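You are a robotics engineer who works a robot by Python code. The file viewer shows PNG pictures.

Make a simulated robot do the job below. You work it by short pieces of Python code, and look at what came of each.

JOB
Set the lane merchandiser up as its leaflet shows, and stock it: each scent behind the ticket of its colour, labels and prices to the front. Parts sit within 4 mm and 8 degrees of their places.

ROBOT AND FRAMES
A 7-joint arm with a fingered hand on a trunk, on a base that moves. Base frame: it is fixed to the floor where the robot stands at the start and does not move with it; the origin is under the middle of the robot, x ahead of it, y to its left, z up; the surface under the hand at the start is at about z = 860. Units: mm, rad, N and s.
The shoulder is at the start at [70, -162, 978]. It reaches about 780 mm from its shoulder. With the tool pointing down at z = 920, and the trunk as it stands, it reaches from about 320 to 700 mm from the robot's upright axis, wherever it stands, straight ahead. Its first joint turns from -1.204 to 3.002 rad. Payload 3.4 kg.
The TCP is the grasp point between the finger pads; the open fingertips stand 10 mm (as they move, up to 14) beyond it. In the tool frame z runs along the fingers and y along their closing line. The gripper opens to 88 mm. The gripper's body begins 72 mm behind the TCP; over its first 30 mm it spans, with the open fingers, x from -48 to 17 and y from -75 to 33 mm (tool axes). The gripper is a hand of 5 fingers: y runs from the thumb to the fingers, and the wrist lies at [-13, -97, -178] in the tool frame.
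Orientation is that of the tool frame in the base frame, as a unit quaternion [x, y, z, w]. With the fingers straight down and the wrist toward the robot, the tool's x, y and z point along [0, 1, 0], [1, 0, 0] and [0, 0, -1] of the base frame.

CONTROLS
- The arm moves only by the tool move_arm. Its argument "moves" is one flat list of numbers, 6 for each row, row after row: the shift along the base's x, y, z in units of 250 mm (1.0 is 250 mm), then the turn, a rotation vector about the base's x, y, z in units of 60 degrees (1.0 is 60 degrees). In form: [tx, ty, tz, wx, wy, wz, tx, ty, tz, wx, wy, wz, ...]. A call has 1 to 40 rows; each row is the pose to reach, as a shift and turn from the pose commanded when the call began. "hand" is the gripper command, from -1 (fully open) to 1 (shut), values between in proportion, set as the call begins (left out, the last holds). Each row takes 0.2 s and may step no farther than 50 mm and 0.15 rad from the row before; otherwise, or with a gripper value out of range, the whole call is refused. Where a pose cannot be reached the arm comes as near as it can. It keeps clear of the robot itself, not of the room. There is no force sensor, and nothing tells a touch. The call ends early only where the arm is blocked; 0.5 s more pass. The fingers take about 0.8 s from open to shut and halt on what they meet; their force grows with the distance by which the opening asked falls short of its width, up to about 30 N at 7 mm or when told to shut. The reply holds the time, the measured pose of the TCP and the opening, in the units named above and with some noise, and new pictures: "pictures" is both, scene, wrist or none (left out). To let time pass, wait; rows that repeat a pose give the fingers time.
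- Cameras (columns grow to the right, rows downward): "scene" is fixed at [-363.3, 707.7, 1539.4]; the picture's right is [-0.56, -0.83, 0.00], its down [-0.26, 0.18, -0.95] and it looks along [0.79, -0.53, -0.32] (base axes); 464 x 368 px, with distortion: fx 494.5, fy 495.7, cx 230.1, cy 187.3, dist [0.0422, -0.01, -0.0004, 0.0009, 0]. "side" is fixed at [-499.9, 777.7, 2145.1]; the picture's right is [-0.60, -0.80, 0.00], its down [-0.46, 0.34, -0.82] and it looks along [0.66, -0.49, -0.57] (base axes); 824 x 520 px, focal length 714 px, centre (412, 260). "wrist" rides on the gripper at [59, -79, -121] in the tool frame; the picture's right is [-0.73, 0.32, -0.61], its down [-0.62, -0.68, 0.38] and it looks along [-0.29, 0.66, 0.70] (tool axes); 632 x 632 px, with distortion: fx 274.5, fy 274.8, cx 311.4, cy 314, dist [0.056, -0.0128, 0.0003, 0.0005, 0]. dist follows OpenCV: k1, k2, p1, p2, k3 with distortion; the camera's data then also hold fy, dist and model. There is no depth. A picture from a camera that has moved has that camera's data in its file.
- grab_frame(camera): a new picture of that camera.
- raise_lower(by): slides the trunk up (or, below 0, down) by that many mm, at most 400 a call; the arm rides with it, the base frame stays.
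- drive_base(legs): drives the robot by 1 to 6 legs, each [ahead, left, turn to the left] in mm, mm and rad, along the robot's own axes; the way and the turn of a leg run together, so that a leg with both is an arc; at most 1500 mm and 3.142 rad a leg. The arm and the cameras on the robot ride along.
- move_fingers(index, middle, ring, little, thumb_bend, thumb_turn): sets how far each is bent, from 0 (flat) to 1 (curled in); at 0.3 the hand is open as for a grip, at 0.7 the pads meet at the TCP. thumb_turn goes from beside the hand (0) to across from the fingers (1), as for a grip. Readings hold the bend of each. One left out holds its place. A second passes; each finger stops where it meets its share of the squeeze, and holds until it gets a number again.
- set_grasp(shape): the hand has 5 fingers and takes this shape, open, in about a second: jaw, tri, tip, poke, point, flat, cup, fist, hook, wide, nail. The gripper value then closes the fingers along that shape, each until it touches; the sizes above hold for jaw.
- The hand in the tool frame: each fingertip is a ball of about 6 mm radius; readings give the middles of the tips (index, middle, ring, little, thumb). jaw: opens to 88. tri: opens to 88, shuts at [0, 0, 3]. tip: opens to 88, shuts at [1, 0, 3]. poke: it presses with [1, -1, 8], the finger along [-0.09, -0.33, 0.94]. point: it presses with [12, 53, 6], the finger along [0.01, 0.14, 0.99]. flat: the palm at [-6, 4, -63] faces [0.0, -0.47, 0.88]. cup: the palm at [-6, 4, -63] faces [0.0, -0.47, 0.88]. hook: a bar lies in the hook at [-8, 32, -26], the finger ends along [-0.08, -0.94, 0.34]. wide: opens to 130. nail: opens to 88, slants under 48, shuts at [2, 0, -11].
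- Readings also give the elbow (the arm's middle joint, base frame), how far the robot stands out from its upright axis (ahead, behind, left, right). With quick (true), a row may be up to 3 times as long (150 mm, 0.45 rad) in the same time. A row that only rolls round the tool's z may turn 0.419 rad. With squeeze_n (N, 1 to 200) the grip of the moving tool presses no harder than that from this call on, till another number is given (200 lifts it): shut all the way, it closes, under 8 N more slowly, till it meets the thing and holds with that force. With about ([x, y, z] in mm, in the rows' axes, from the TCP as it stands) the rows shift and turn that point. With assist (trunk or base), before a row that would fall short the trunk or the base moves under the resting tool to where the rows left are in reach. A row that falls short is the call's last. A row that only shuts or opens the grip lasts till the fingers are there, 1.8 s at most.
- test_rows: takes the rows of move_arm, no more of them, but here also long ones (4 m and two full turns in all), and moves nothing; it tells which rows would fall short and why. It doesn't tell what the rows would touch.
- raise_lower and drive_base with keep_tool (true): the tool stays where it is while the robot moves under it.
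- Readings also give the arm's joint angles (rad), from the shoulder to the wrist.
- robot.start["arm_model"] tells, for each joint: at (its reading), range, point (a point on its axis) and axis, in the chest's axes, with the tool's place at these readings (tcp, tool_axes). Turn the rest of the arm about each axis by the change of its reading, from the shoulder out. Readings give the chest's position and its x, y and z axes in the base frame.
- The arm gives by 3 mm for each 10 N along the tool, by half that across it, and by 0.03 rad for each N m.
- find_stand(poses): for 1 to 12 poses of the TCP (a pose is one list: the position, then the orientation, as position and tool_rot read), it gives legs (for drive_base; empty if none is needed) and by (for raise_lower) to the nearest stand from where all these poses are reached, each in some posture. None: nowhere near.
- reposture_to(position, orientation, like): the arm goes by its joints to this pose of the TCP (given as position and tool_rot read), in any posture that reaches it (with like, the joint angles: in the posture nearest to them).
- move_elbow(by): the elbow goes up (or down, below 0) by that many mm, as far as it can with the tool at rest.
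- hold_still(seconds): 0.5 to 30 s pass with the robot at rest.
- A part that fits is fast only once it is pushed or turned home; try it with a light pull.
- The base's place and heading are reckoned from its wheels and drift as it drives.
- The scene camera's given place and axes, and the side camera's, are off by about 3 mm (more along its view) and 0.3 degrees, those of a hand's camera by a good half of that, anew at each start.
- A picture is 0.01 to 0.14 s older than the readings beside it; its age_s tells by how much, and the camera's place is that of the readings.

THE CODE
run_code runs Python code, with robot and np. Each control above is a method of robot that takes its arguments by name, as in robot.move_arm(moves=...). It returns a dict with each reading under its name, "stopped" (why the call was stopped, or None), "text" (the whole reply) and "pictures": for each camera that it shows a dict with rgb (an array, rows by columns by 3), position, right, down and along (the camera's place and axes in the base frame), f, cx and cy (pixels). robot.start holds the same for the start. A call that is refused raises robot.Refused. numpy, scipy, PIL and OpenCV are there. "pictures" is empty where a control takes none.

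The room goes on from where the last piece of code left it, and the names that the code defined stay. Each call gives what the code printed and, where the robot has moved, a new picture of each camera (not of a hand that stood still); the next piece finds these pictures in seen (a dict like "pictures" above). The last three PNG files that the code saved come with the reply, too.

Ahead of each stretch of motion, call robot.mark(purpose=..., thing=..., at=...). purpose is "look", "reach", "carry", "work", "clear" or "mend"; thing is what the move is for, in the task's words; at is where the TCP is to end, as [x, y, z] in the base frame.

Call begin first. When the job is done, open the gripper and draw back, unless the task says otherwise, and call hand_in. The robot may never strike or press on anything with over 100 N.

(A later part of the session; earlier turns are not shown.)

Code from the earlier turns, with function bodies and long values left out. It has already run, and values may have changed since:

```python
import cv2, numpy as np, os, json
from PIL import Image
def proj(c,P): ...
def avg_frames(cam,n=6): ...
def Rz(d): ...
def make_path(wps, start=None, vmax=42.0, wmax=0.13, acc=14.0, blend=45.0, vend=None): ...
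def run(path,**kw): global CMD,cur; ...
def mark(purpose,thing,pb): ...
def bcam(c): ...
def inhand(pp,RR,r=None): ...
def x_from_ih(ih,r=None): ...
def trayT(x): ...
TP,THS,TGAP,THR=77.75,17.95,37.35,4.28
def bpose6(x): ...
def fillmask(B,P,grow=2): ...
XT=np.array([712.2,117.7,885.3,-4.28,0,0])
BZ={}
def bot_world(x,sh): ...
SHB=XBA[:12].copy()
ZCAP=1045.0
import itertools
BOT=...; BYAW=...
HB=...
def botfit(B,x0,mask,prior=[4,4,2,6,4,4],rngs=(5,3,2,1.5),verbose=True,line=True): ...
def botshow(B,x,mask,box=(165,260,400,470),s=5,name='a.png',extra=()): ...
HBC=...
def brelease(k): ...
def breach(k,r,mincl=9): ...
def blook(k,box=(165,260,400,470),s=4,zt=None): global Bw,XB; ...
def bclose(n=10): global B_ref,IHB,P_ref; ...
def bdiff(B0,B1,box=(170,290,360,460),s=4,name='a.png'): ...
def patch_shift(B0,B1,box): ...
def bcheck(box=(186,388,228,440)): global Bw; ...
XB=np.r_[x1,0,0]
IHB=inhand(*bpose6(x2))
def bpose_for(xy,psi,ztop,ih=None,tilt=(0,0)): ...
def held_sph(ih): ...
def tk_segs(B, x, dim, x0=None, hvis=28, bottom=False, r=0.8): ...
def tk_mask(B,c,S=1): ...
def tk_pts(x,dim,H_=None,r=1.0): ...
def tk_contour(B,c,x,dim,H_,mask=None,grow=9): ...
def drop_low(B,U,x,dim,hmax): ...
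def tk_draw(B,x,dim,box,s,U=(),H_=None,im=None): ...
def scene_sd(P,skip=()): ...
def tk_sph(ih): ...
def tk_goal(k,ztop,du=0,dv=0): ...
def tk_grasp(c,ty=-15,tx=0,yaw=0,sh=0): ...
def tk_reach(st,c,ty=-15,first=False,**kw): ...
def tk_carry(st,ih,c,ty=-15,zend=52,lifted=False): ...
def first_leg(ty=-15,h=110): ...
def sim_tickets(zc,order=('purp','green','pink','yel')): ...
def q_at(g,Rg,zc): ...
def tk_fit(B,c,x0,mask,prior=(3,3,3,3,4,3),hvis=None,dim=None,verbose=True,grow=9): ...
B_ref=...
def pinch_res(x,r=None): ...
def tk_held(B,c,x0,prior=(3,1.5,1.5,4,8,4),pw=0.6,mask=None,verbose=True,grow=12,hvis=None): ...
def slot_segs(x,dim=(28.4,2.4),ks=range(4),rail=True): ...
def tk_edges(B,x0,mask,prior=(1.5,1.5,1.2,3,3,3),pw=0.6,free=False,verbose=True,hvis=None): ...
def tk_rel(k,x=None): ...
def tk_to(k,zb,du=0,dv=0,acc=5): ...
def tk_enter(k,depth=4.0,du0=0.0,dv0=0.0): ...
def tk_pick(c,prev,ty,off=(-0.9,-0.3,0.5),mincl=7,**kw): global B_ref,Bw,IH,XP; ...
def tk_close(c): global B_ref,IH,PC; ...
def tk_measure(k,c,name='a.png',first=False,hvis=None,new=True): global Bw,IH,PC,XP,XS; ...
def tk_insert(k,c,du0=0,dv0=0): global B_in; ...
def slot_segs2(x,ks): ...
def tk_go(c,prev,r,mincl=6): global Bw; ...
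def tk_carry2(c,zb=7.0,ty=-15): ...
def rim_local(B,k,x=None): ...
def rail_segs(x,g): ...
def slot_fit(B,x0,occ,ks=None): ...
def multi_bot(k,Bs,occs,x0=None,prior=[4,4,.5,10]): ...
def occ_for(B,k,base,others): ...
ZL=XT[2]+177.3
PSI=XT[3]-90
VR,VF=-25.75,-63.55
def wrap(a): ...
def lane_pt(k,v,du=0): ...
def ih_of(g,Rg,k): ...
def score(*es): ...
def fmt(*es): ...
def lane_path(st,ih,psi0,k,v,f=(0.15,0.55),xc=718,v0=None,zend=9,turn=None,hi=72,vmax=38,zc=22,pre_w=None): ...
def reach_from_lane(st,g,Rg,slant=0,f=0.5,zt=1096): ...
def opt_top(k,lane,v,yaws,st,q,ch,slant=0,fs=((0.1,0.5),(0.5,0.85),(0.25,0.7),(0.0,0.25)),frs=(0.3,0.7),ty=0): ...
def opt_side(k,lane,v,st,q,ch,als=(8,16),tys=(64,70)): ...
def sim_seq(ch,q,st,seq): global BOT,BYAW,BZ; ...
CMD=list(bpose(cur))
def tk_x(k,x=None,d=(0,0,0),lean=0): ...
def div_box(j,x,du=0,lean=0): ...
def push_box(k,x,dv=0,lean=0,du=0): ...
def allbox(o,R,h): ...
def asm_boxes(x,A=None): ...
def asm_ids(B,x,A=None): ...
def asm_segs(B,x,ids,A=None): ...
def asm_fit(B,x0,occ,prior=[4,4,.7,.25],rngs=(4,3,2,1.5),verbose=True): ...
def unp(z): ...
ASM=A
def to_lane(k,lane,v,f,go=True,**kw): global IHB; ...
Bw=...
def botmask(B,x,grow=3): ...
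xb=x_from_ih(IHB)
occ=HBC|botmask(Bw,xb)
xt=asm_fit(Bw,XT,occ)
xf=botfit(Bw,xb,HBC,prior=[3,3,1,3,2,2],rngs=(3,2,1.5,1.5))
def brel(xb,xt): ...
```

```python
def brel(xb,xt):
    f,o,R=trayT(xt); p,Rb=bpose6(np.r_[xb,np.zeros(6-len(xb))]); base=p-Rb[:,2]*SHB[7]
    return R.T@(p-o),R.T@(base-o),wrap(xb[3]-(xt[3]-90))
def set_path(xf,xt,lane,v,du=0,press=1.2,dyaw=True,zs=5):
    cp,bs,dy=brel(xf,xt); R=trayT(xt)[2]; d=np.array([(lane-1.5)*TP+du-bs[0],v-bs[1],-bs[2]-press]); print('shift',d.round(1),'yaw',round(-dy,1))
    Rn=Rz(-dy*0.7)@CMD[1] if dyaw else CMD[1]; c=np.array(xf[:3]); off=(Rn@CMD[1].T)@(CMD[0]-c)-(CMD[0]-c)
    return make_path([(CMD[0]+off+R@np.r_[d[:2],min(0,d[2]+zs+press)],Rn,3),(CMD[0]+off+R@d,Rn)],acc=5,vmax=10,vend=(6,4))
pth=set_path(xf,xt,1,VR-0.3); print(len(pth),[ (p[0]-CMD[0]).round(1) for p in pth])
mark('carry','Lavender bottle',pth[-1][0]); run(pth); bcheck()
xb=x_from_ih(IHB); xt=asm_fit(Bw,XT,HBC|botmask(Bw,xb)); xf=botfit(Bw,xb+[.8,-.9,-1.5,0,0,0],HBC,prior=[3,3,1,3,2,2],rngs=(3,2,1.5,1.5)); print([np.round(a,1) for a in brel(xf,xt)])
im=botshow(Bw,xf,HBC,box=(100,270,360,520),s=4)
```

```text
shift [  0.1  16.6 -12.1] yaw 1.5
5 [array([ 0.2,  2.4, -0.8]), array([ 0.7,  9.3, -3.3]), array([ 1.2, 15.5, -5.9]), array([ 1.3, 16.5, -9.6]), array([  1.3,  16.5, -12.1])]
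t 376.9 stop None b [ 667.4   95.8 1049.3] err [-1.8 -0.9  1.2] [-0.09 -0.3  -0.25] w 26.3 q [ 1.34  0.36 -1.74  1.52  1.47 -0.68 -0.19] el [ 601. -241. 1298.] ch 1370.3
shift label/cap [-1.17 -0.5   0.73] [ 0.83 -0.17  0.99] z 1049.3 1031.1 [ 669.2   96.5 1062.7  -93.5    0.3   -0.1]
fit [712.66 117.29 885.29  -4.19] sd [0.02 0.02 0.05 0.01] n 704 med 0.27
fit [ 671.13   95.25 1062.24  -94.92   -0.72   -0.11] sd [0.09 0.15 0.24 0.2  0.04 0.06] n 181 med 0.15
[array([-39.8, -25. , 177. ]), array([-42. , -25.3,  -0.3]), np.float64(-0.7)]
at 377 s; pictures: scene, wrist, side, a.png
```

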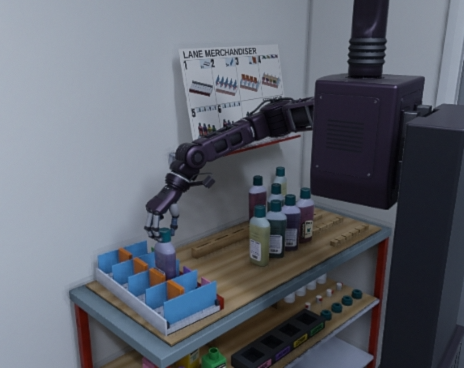

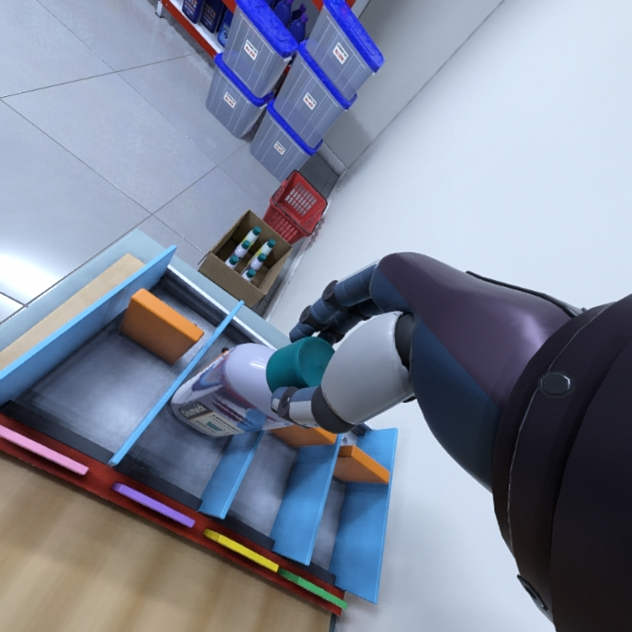

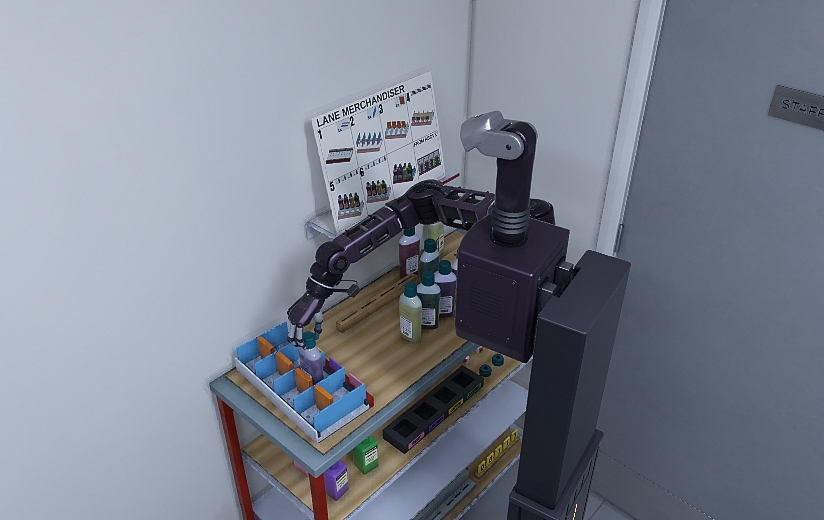

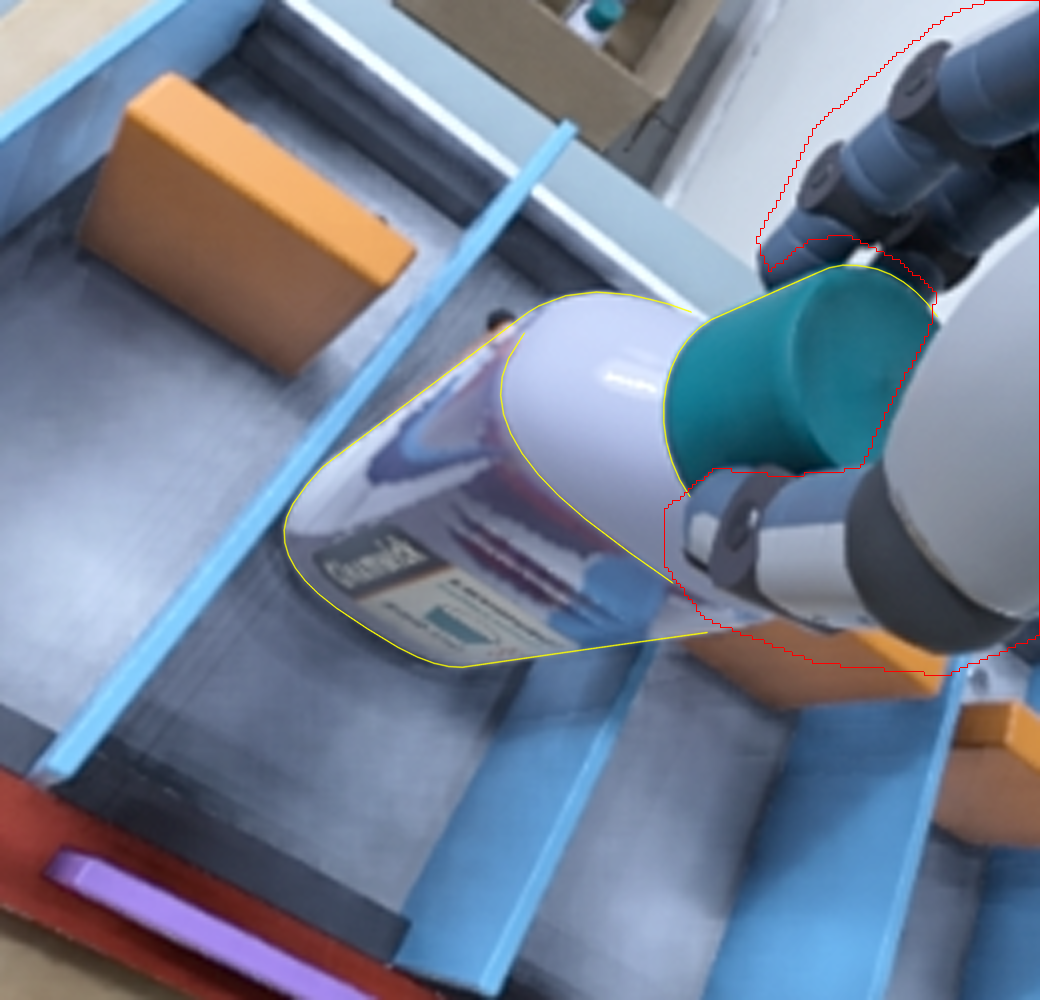

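```python
for i in range(2):
    Bw=bcam(avg_frames('wrist',6))
    xt=asm_fit(Bw,XT,HBC|botmask(Bw,xb),verbose=False)
    for x0 in (xf,np.r_[xf[:4],0,0]):
        x_=botfit(Bw,x0,HBC,prior=[3,3,1,3,2,2],rngs=(3,2,1.5,1.5),verbose=False); print(xt.round(1),x_.round(1),[np.round(a,1) for a in brel(x_,xt)])
xr=botfit(B_ref,XB,HBC,prior=[3,3,1,3,2,2],rngs=(3,2,1.5,1.5)); print(XB.round(1),xr.round(1))
print(ASM)
im=botshow(Bw,x_,HBC,box=(100,270,360,520),s=5,extra=asm_segs(Bw,xt,asm_ids(Bw,xt)))
```

```text
[712.7 117.3 885.3  -4.2   0.    0. ] [ 671.1   95.2 1062.3  -94.9   -0.7   -0.1] [array([-39.8, -25. , 177. ]), array([-42. , -25.3,  -0.2]), np.float64(-0.7)]
[712.7 117.3 885.3  -4.2   0.    0. ] [ 671.1   95.2 1062.3  -95.    -0.7   -0.1] [array([-39.8, -25. , 177. ]), array([-42. , -25.4,  -0.3]), np.float64(-0.8)]
[712.7 117.3 885.3  -4.2   0.    0. ] [ 671.1   95.2 1062.3  -94.9   -0.7   -0.1] [array([-39.8, -25. , 177. ]), array([-42. , -25.3,  -0.3]), np.float64(-0.7)]
[712.7 117.3 885.3  -4.2   0.    0. ] [ 671.1   95.2 1062.3  -95.    -0.7   -0.1] [array([-39.8, -25. , 177. ]), array([-42. , -25.3,  -0.3]), np.float64(-0.8)]
fit [ 644.64 -153.04 1045.02  224.82    0.1     0.34] sd [0.16 0.08 0.23 0.21 0.06 0.06] n 173 med 0.15
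[ 645.4 -152.  1044.5  224.6    0.     0. ] [ 644.6 -153.  1045.   224.8    0.1    0.3]
{'div': array([[-0.51, -0.32],
       [ 0.35, -3.38],
       [-0.53, -0.88],
       [-0.31,  2.23],
       [ 0.14,  1.95]]), 'push': array([[-0.42, -0.53,  0.14],
       [-0.47, -0.53,  0.27],
       [ 0.08, -0.66, -0.01],
       [ 0.05, -0.08,  0.97]]), 'tk': array([[-0.  , -0.01,  1.18],
       [-0.  , -0.02,  1.02],
       [-0.  ,  1.42,  2.14],
       [-0.  ,  1.92,  2.57]])}
at 377 s; pictures: a.png
```

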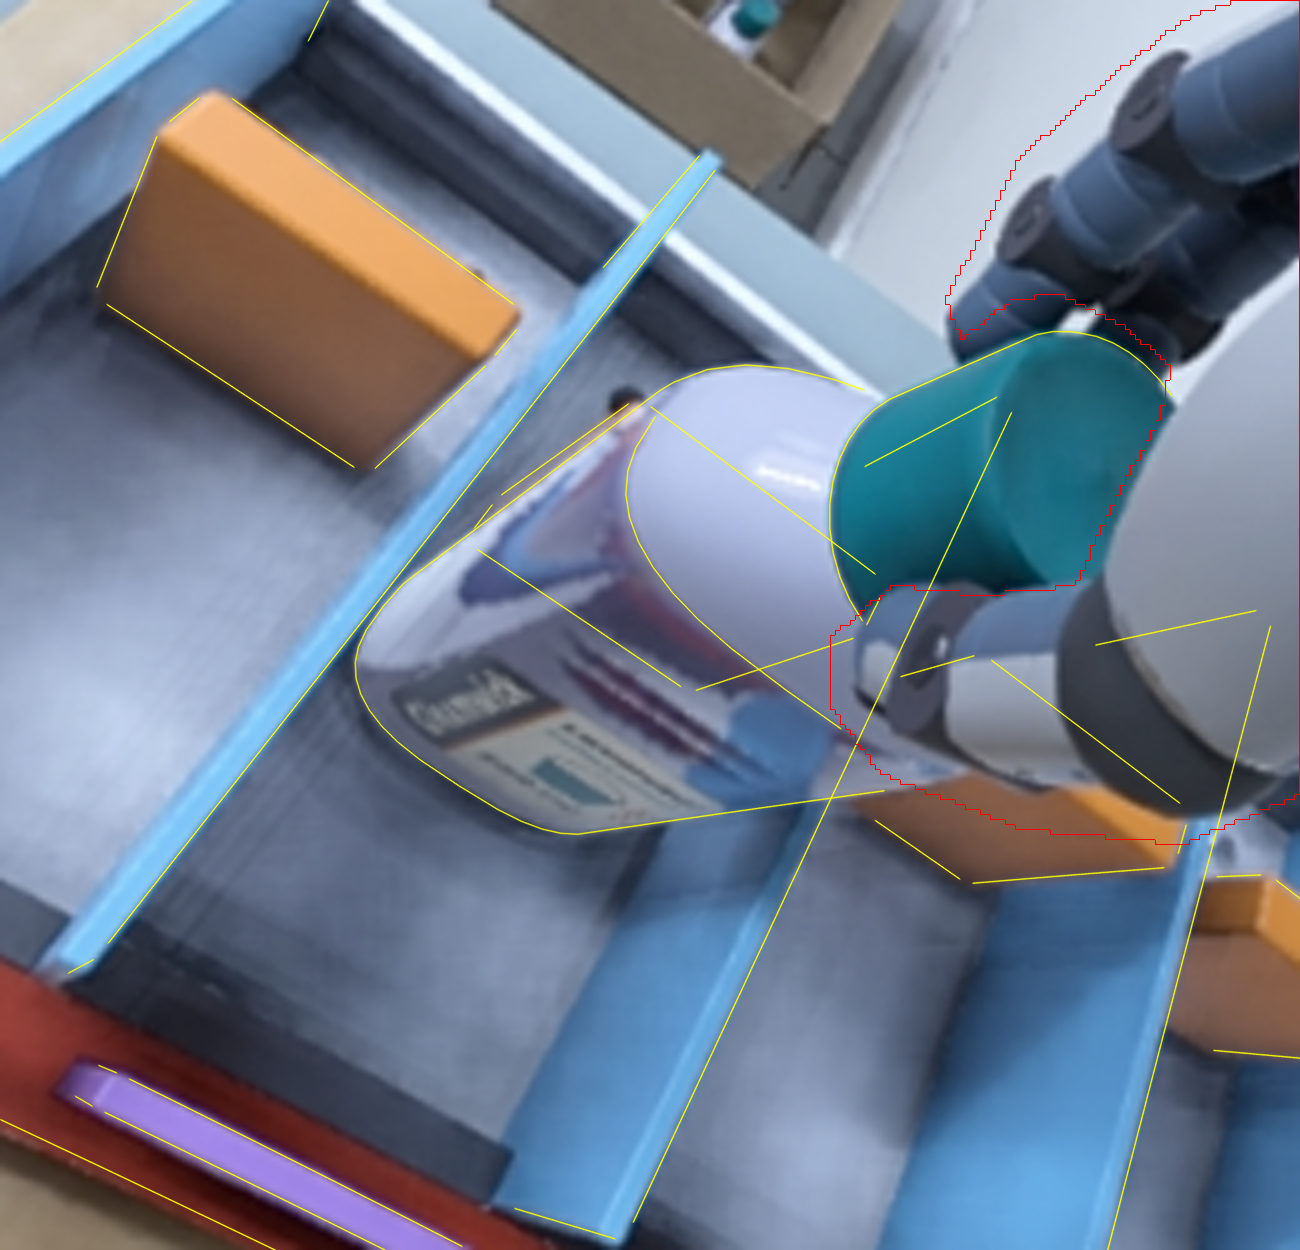

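```python
R_=trayT(XT)[2]
pth=[(CMD[0]+R_@np.array(d),CMD[1]) for d in ([0.6,-.3,3.0],[2.2,-.3,3.0],[2.3,-.2,1.3],[2.3,-.2,0.1])]
mark('carry','Lavender bottle',pth[-1][0]); run(pth)
def bmeas(x0,show=True,box=(100,270,360,520),occ2=None,s=4,mask=None):
    global Bw,xt,xf
    mask=HBC if mask is None else mask
    Bw=bcam(avg_frames('wrist',5)); occ=mask|botmask(Bw,x0)
    for k in INL: 
        occ|=botmask(Bw,np.r_[BOT[k],ZL,BYAW[k]])
    xt=asm_fit(Bw,XT,occ); xf=botfit(Bw,x0,mask,prior=[3,3,1,3,2,2],rngs=(3,2,1.5,1.5)); r=brel(xf,xt); print('cap',r[0].round(1),'base',r[1].round(1),'yaw',round(r[2],1))
    if show: botshow(Bw,xf,mask,box=box,s=s)
INL=[]
bmeas(xf+[2,0,0,0,0,0])
```

```text
t 377.9 stop None b [ 671.1   95.  1048.4] err [-0.4 -1.3  0.2] [-0.09 -0.3  -0.25] w 26.3 q [ 1.34  0.36 -1.73  1.51  1.48 -0.69 -0.21] el [ 601. -241. 1298.] ch 1370.2
fit [711.51 119.53 884.17  -4.08] sd [0.02 0.02 0.05 0.01] n 699 med 0.32
fit [ 673.5    97.12 1061.23  -94.6    -0.17   -0.01] sd [0.1  0.16 0.26 0.2  0.04 0.06] n 181 med 0.18
cap [-36.3 -25.1 177.1] base [-36.8 -25.1  -0.2] yaw -0.5
at 378 s; pictures: scene, wrist, side, a.png
```

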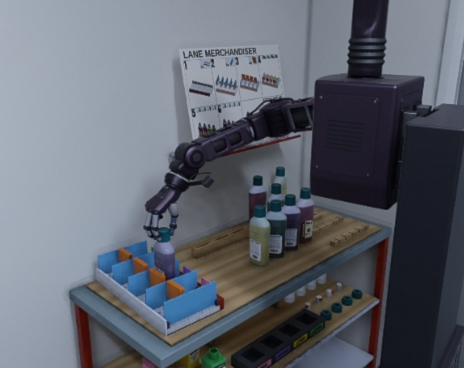

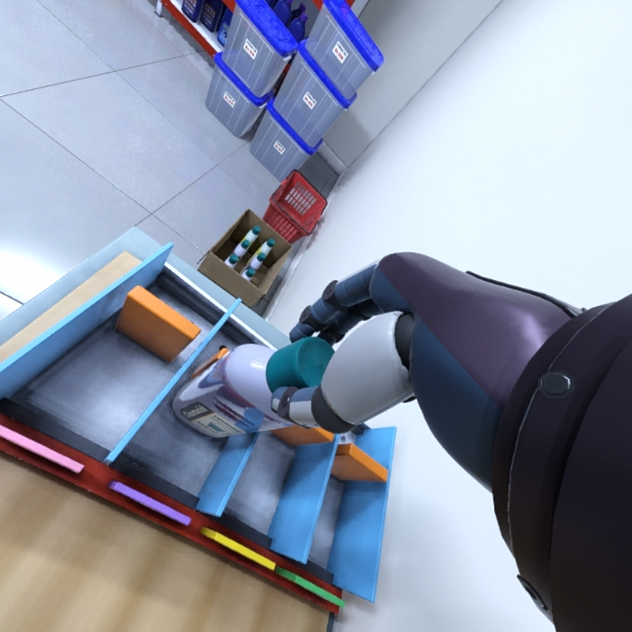

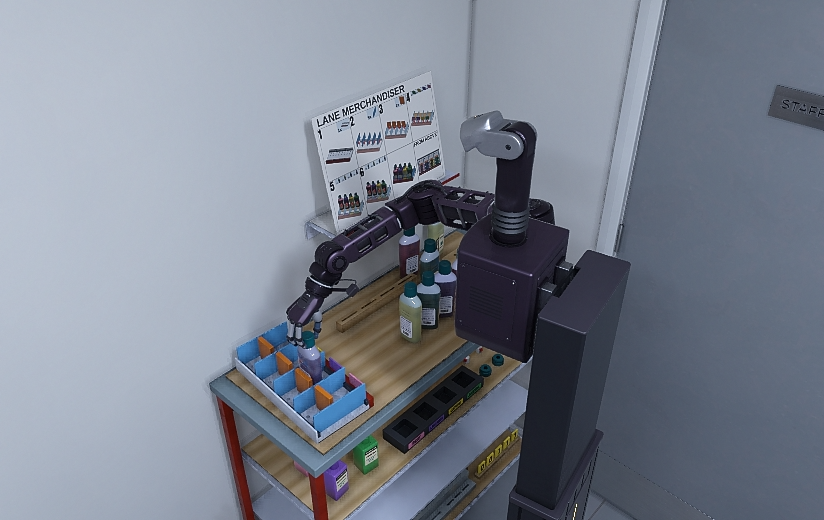

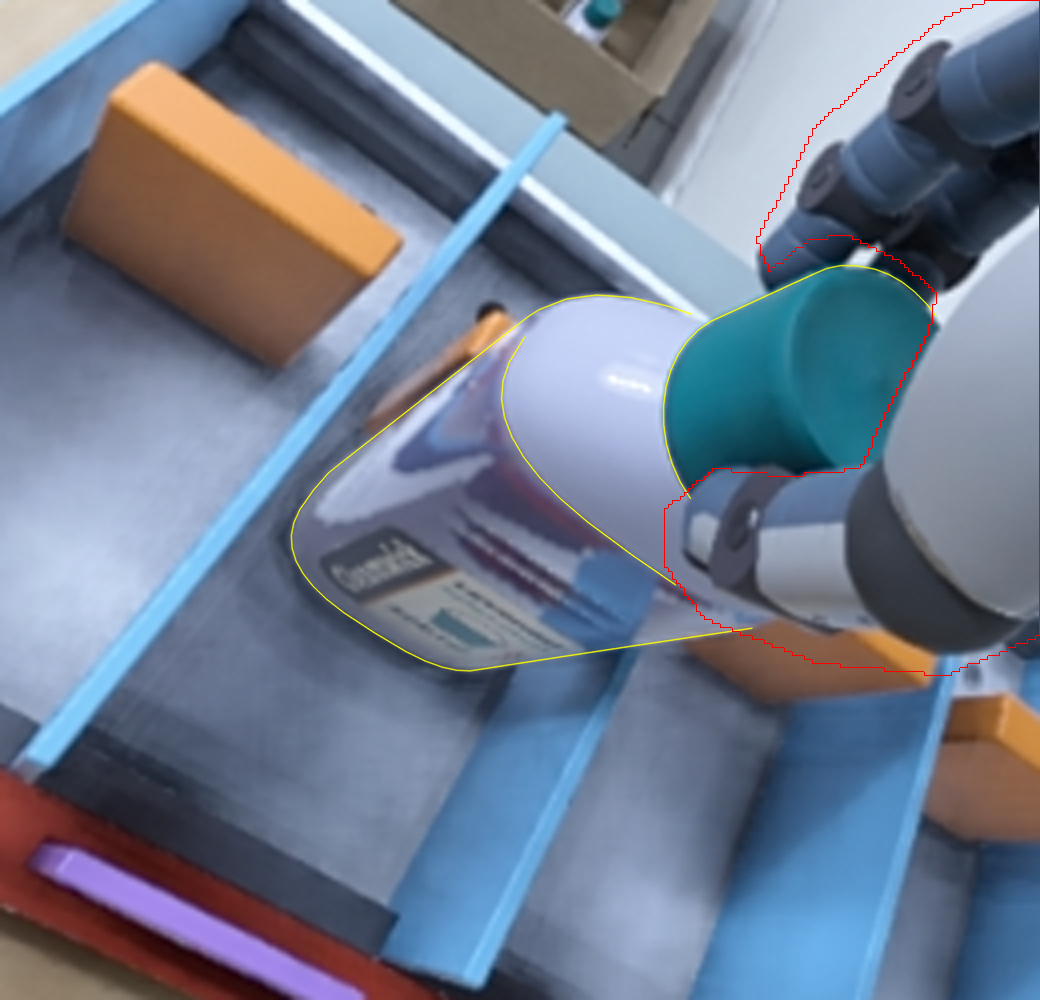

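```python
brelease('purp2')
bmeas(xf,mask=HB)
def bstore(k):
    r=brel(xf,xt); f_=trayT(XT)[0]; BOT[k]=list(f_(*(0.5*(r[0]+r[1]))[:2],0)[:2]); BYAW[k]=PSI+r[2]; BZ[k]=XT[2]-2
    if k not in INL: INL.append(k)
    print(k,np.round(BOT[k],1),round(BYAW[k],1))
bstore('purp2'); print(BZ)
o=opt_top('green2',3,VR,(-25,-15,-5),CMD,None,None,fs=((0.5,0.85),(0.25,0.7)))
for s_,tag,e1,e2,e3,r,fin in o[:6]: print(round(s_,2),tag,fmt(e1,e2,e3))
```

```text
t 379.4 stop None b [ 670.6   95.3 1048.4] err [-0.9 -1.   0.2] [-0.09 -0.3  -0.25] w 56.5 q [ 1.34  0.36 -1.73  1.51  1.48 -0.69 -0.21] el [ 601. -241. 1295.] ch 1370.3
  tips [[8.2, 33.4, 2.9], [-7.4, 33.7, 3.7], [-21.0, -5.6, -47.0], [-29.7, -6.7, -52.5], [-0.1, -35.0, 3.3]] [0.45, 0.45, 0.95, 0.96, 0.44, 0.99]
fit [710.92 117.51 886.08  -4.18] sd [0.02 0.02 0.04 0.01] n 679 med 0.21
fit [ 672.24   95.55 1061.81  -94.71    0.07   -0.11] sd [0.11 0.18 0.3  0.22 0.04 0.06] n 172 med 0.15
cap [-37.  -24.7 175.7] base [-36.7 -25.1  -1.5] yaw -0.5
purp2 [672.9  95.4] -94.8
{'purp2': np.float64(884.2)}
1.0 (-15, 0.3, (0.5, 0.85)) | cl 21 purp2 m 0.42 dq 0.14 n 19 | cl 12 div3 m 0.54 dq 0.18 n 17 | cl 19 leaf m 0.50 dq 0.19 n 8
0.8 (-25, 0.3, (0.5, 0.85)) | cl 21 purp2 m 0.27 dq 0.15 n 20 | cl 10 ledge m 0.49 dq 0.16 n 17 | cl 30 wall m 0.56 dq 0.18 n 8
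0.7 (-15, 0.3, (0.25, 0.7)) | cl 21 purp2 m 0.42 dq 0.14 n 19 | cl 9 ledge m 0.35 dq 0.24 n 17 | cl 20 leaf m 0.50 dq 0.20 n 8
0.4 (-25, 0.3, (0.25, 0.7)) | cl 21 purp2 m 0.27 dq 0.15 n 20 | cl 6 ledge m 0.20 dq 0.20 n 17 | cl 30 wall m 0.56 dq 0.19 n 8
0.0 (-5, 0.3, (0.25, 0.7)) | cl 21 purp2 m 0.47 dq 0.13 n 18 | cl 2 leaf m 0.50 dq 0.26 n 17 | cl 8 leaf m 0.17 dq 0.33 n 8
-0.2 (-5, 0.3, (0.5, 0.85)) | cl 21 purp2 m 0.47 dq 0.13 n 18 | cl 0 leaf m 0.57 dq 0.18 n 17 | cl 8 leaf m 0.17 dq 0.33 n 8
at 379 s; pictures: scene, wrist, side, a.png
```

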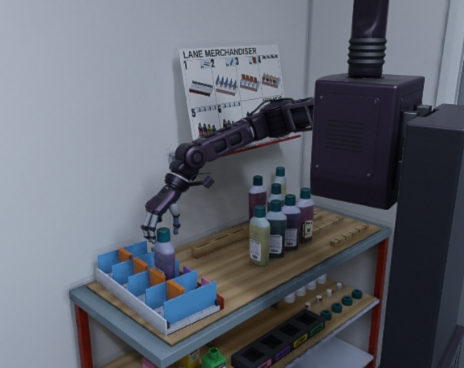

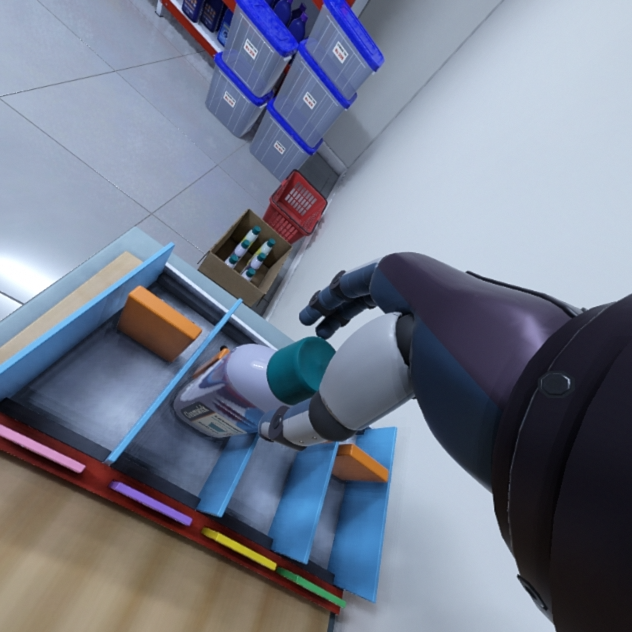

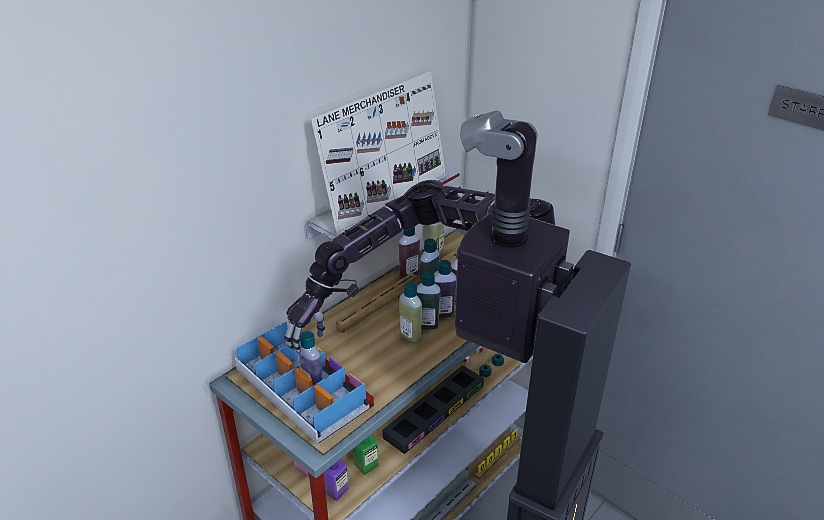

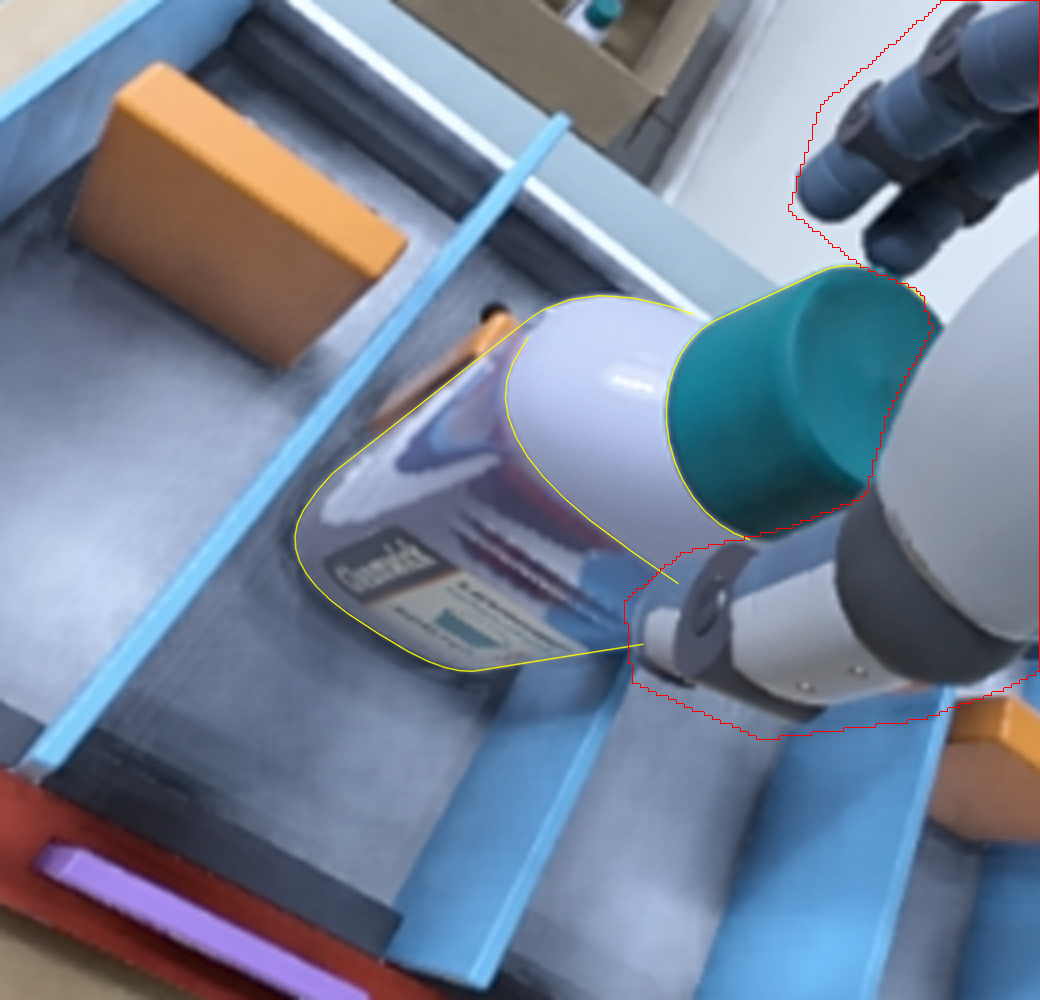

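```python
r=o[0][5]
if breach('green2',r): d=blook('green2')
```

```text
{'cl': 21, 'k': 'purp2', 'm': np.float64(0.42), 'dq': np.float64(0.14), 'q2': np.float64(1.41), 'n': 19, 'qe': array([ 1.19,  1.38, -1.7 ,  1.7 ,  0.71, -0.74,  1.26])}
rows 22 clear: hand-purp2 7@0, hand-purp1 25@17, hand-green1 28@14, hand-ledge 29@8, hand-yel1 33@11, hand-pink2 38@21
  min margin 0.42, max dq 0.14 q end [ 1.19  1.38 -1.7   1.7   0.71 -0.74  1.26] elbow [ 429. -490. 1334.]
  test: every row is in reach
t 384.4 stop None b [ 734.6 -408.1 1030.3] err [-1.9  0.2 -0.7] [-0.08  0.35  0.01] w 56.9 q [ 1.17  1.37 -1.68  1.72  0.71 -0.76  1.26] el [ 431. -489. 1335.] ch 1370.8
cap [ 736. -410. 1045.] 0.53
fit [ 736.09 -409.46 1044.72  181.1 ] sd [0.08 0.09 0.23 0.25] n 161 med 0.17
grip point in tool [-1.   1.8 -0.4]
at 384 s; pictures: scene, wrist, side, a.png
```

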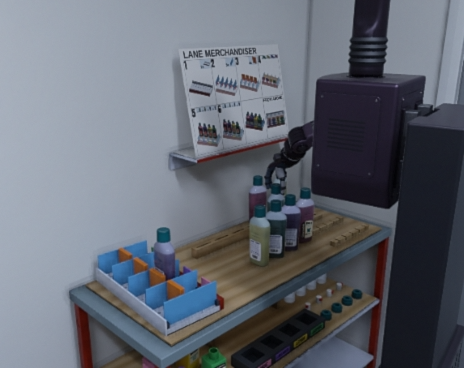

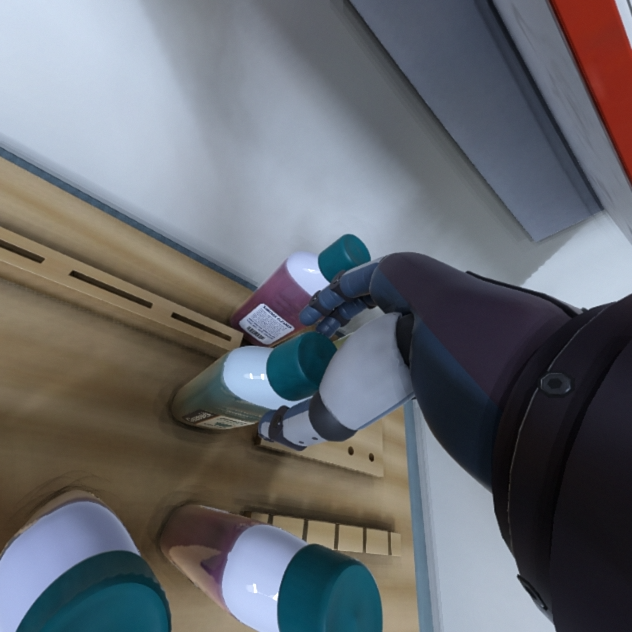

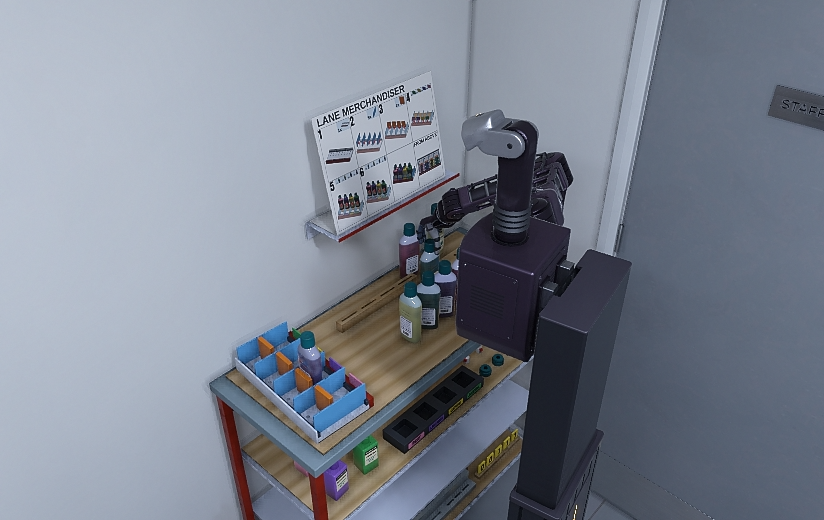

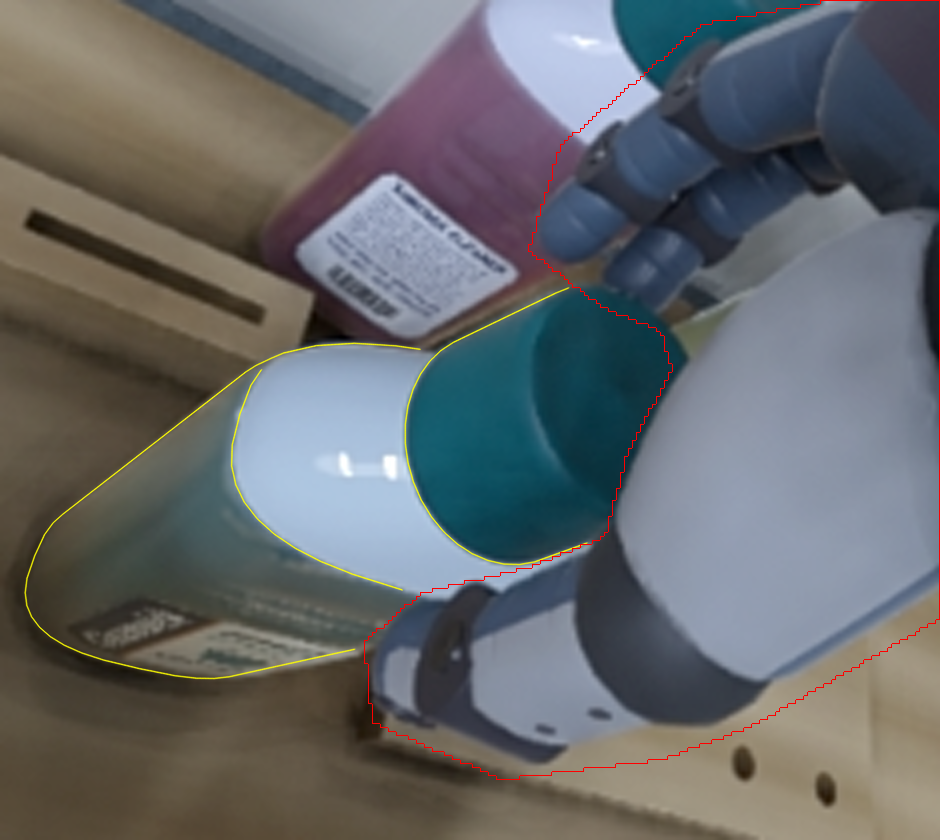

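```python
B_pre=Bw
ok=bclose(); print(ok, patch_shift(B_pre,B_ref,(186,405,228,432)),patch_shift(B_pre,B_ref,(255,350,285,385)))
xr=botfit(B_ref,XB,HBC,prior=[3,3,1,3,2,2],rngs=(3,2,1.5,1.5)); print(XB.round(1),xr.round(1)); botshow(B_ref,xr,HBC,s=4)
to_lane('green2',3,VR,(0.5,0.85),go=False)
```

```text
t 387.0 stop None b [ 735.5 -407.7 1030. ] err [-1.   0.6 -1. ] [-0.24  0.39  0.01] w 25.4 q [ 1.17  1.37 -1.68  1.71  0.7  -0.76  1.26] el [ 430. -491. 1334.] ch 1370.8
  tips [[7.0, 16.3, 5.0], [-7.0, 17.3, 3.8], [-21.7, -5.7, -53.0], [-29.7, -6.4, -57.3], [-0.1, -23.5, 2.5]] [0.6, 0.59, 1.0, 1.0, 0.55, 1.0]
True [-1.33  1.67  0.94] [-1.33  4.33  0.98]
fit [ 734.28 -407.9  1045.19  178.3     0.17    0.8 ] sd [0.13 0.12 0.24 0.2  0.06 0.05] n 168 med 0.17
[ 736.1 -409.5 1044.7  181.1    0.     0. ] [ 734.3 -407.9 1045.2  178.3    0.2    0.8]
| cl 12 div3 m 0.54 dq 0.18 n 16 | cl 19 leaf m 0.55 dq 0.19 n 7
rows 25 clear: held-div3 3@22, held-div4 3@22, hand-leaf 13@17, held-push 15@21, hand-ledge 16@14, held-yel1 18@8
  min margin 0.54, max dq 0.19 q end [ 1.32  0.16 -1.56  0.74  1.79 -0.81 -0.63] elbow [ 597. -182. 1293.]
at 387 s; pictures: scene, wrist, side, a.png
```

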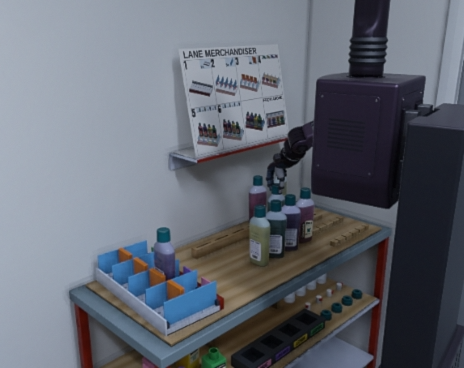

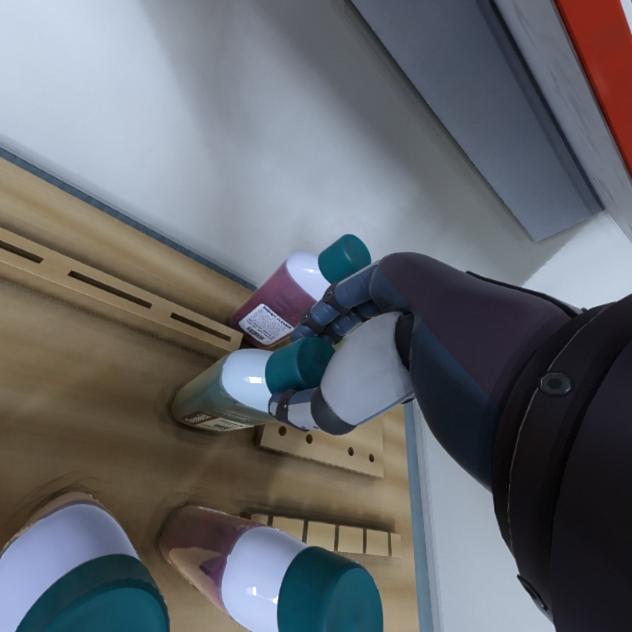

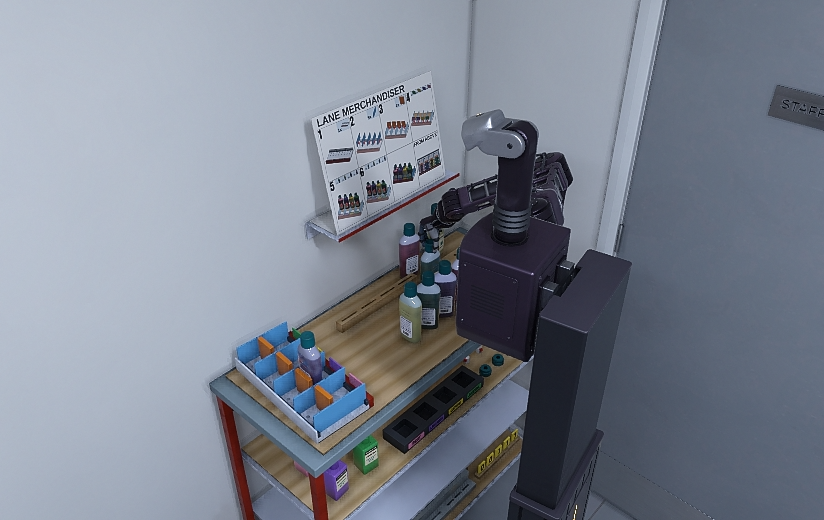

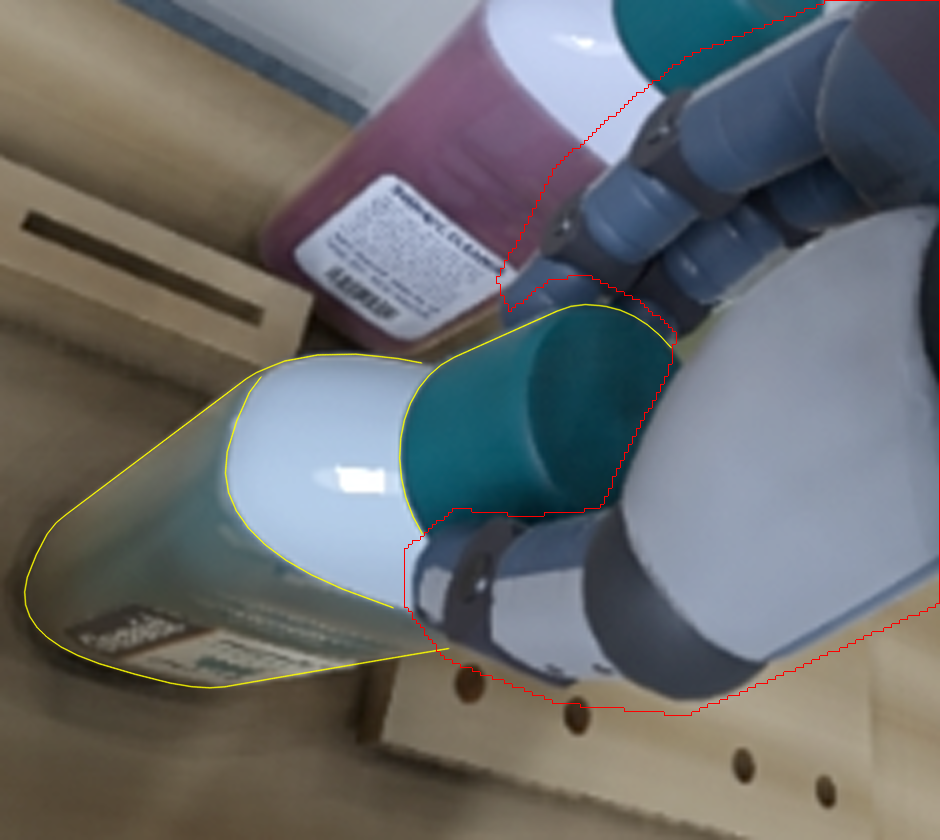

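```python
def set_ih(xr,k):
    global IHB
    x=np.r_[xr[:2],0.5*(xr[2]+ZCAP),xr[3],xr[4]*0.4,xr[5]*0.4]; IHB=inhand(*bpose6(x)); BYAW[k]=x[3]; BOT[k]=list(x[:2])
set_ih(xr,'green2')
if to_lane('green2',3,VR,(0.5,0.85)):
    bcheck(); bmeas(x_from_ih(IHB))
```

```text
| cl 9 leaf m 0.56 dq 0.19 n 16 | cl 15 leaf m 0.51 dq 0.20 n 7
rows 25 clear: held-div3 3@22, held-div4 3@22, hand-leaf 9@17, hand-ledge 15@14, arm-leaf 15@18, held-push 15@21
  min margin 0.51, max dq 0.20 q end [ 1.32  0.12 -1.54  0.65  1.84 -0.85 -0.75] elbow [ 596. -169. 1293.]
  test: every row is in reach
t 393.1 stop None b [ 824.2   70.9 1057.8] err [-0.5  0.6  0.4] [-0.26  0.02 -0.31] w 25.5 q [ 1.31  0.14 -1.52  0.69  1.79 -0.85 -0.71] el [ 595. -174. 1293.] ch 1373.6
[[7.2, 15.4, 2.9], [-8.0, 17.0, 2.6], [-20.7, -3.4, -55.0], [-31.1, -5.1, -59.6], [-0.1, -23.5, 2.5]]
shift label/cap [ 4.17 -1.67  0.39] [1.   0.83 0.9 ] z 1057.8 1030.0 [ 824.3   69.8 1072.9  -94.6   -0.    -0.3]
fit [711.94 118.65 883.84  -4.21] sd [0.04 0.04 0.15 0.02] n 352 med 0.28
fit [ 825.89   67.4  1073.45  -90.97   -0.58    0.69] sd [0.14 0.14 0.27 0.18 0.08 0.06] n 173 med 0.19
cap [117.4 -42.7 189.6] base [115.5 -40.7  12.4] yaw 3.2
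at 393 s; pictures: scene, wrist, side, a.png
```

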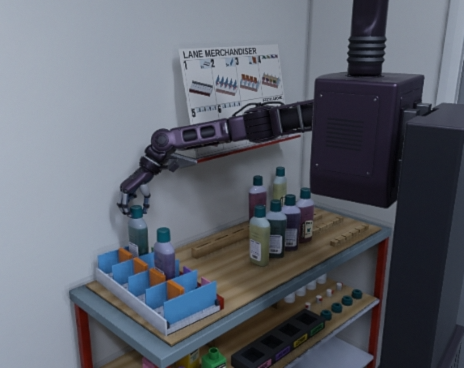

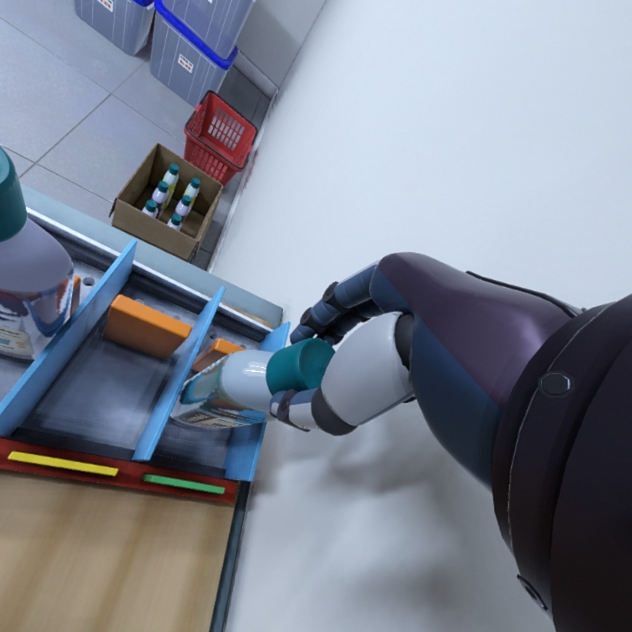

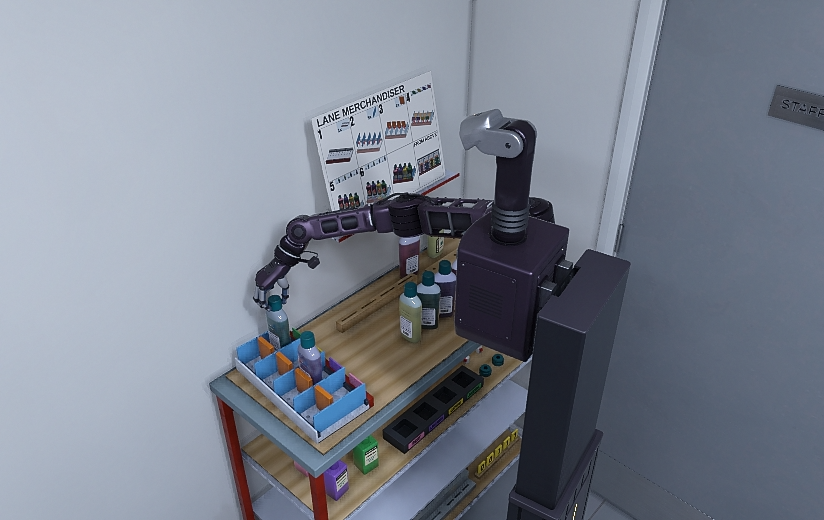

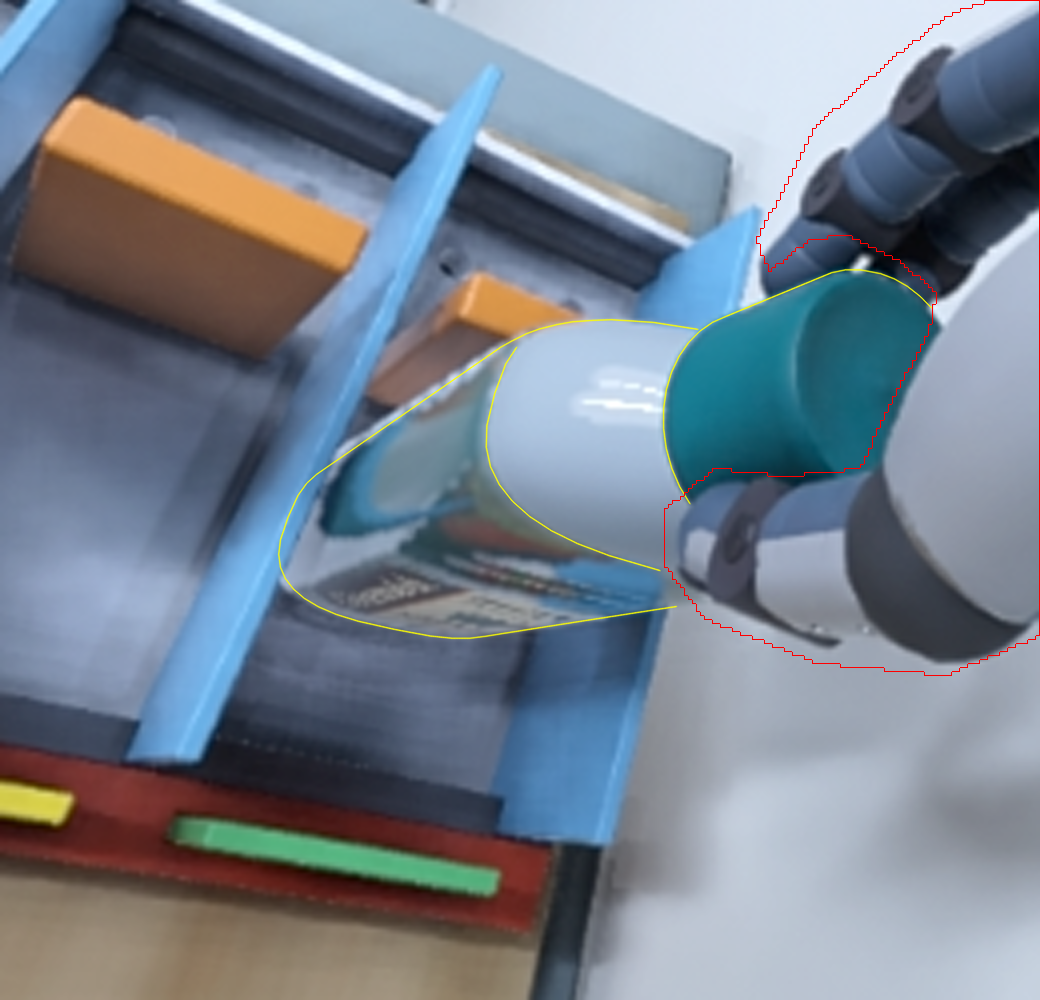

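```python
def box_pts(o,R,h): return np.array([o+R@(h*np.array(s)) for s in itertools.product((-1,1),repeat=3)])
import itertools
def divmask(B,xt,i,grow=2):
    o,R,h,r=asm_boxes(xt)[i]; P=box_pts(o,R,h); E=[(a,b) for a in range(8) for b in range(a) if bin(a^b).count('1')==1]
    U=proj(B,np.vstack([np.linspace(P[a],P[b],8) for a,b in E])); U=U[U[:,0]>-5000]; m=np.zeros(B['rgb'].shape[:2],np.uint8)
    cv2.fillConvexPoly(m,cv2.convexHull(np.int32(np.clip(U,-3000,3000))),1); return cv2.dilate(m,np.ones((2*grow+1,2*grow+1),np.uint8))>0
mk=HBC|divmask(Bw,xt,3)
for x0 in (xf,x_from_ih(IHB),x_from_ih(IHB)+[1,-2,0,2,0,0]):
    x_=botfit(Bw,x0,mk,prior=[3,3,1,3,2,2],rngs=(3,2,1.5,1.5)); print([np.round(a,1) for a in brel(x_,xt)])
botshow(Bw,x_,mk,box=(140,300,340,480),s=6,extra=asm_segs(Bw,xt,asm_ids(Bw,xt)));
```

```text
fit [ 826.21   67.36 1073.31  -91.53   -1.31    0.66] sd [0.14 0.13 0.26 0.2  0.12 0.05] n 157 med 0.22
[array([117.7, -42.7, 189.5]), array([113.6, -40.9,  12.3]), np.float64(2.7)]
fit [ 826.16   67.35 1073.4   -91.51   -1.25    0.67] sd [0.15 0.14 0.29 0.2  0.12 0.05] n 156 med 0.21
[array([117.7, -42.8, 189.6]), array([113.7, -40.9,  12.4]), np.float64(2.7)]
fit [ 826.2    67.37 1073.32  -91.54   -1.28    0.66] sd [0.14 0.13 0.26 0.2  0.12 0.04] n 156 med 0.21
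[array([117.7, -42.7, 189.5]), array([113.7, -40.9,  12.3]), np.float64(2.7)]
at 393 s; pictures: a.png
```

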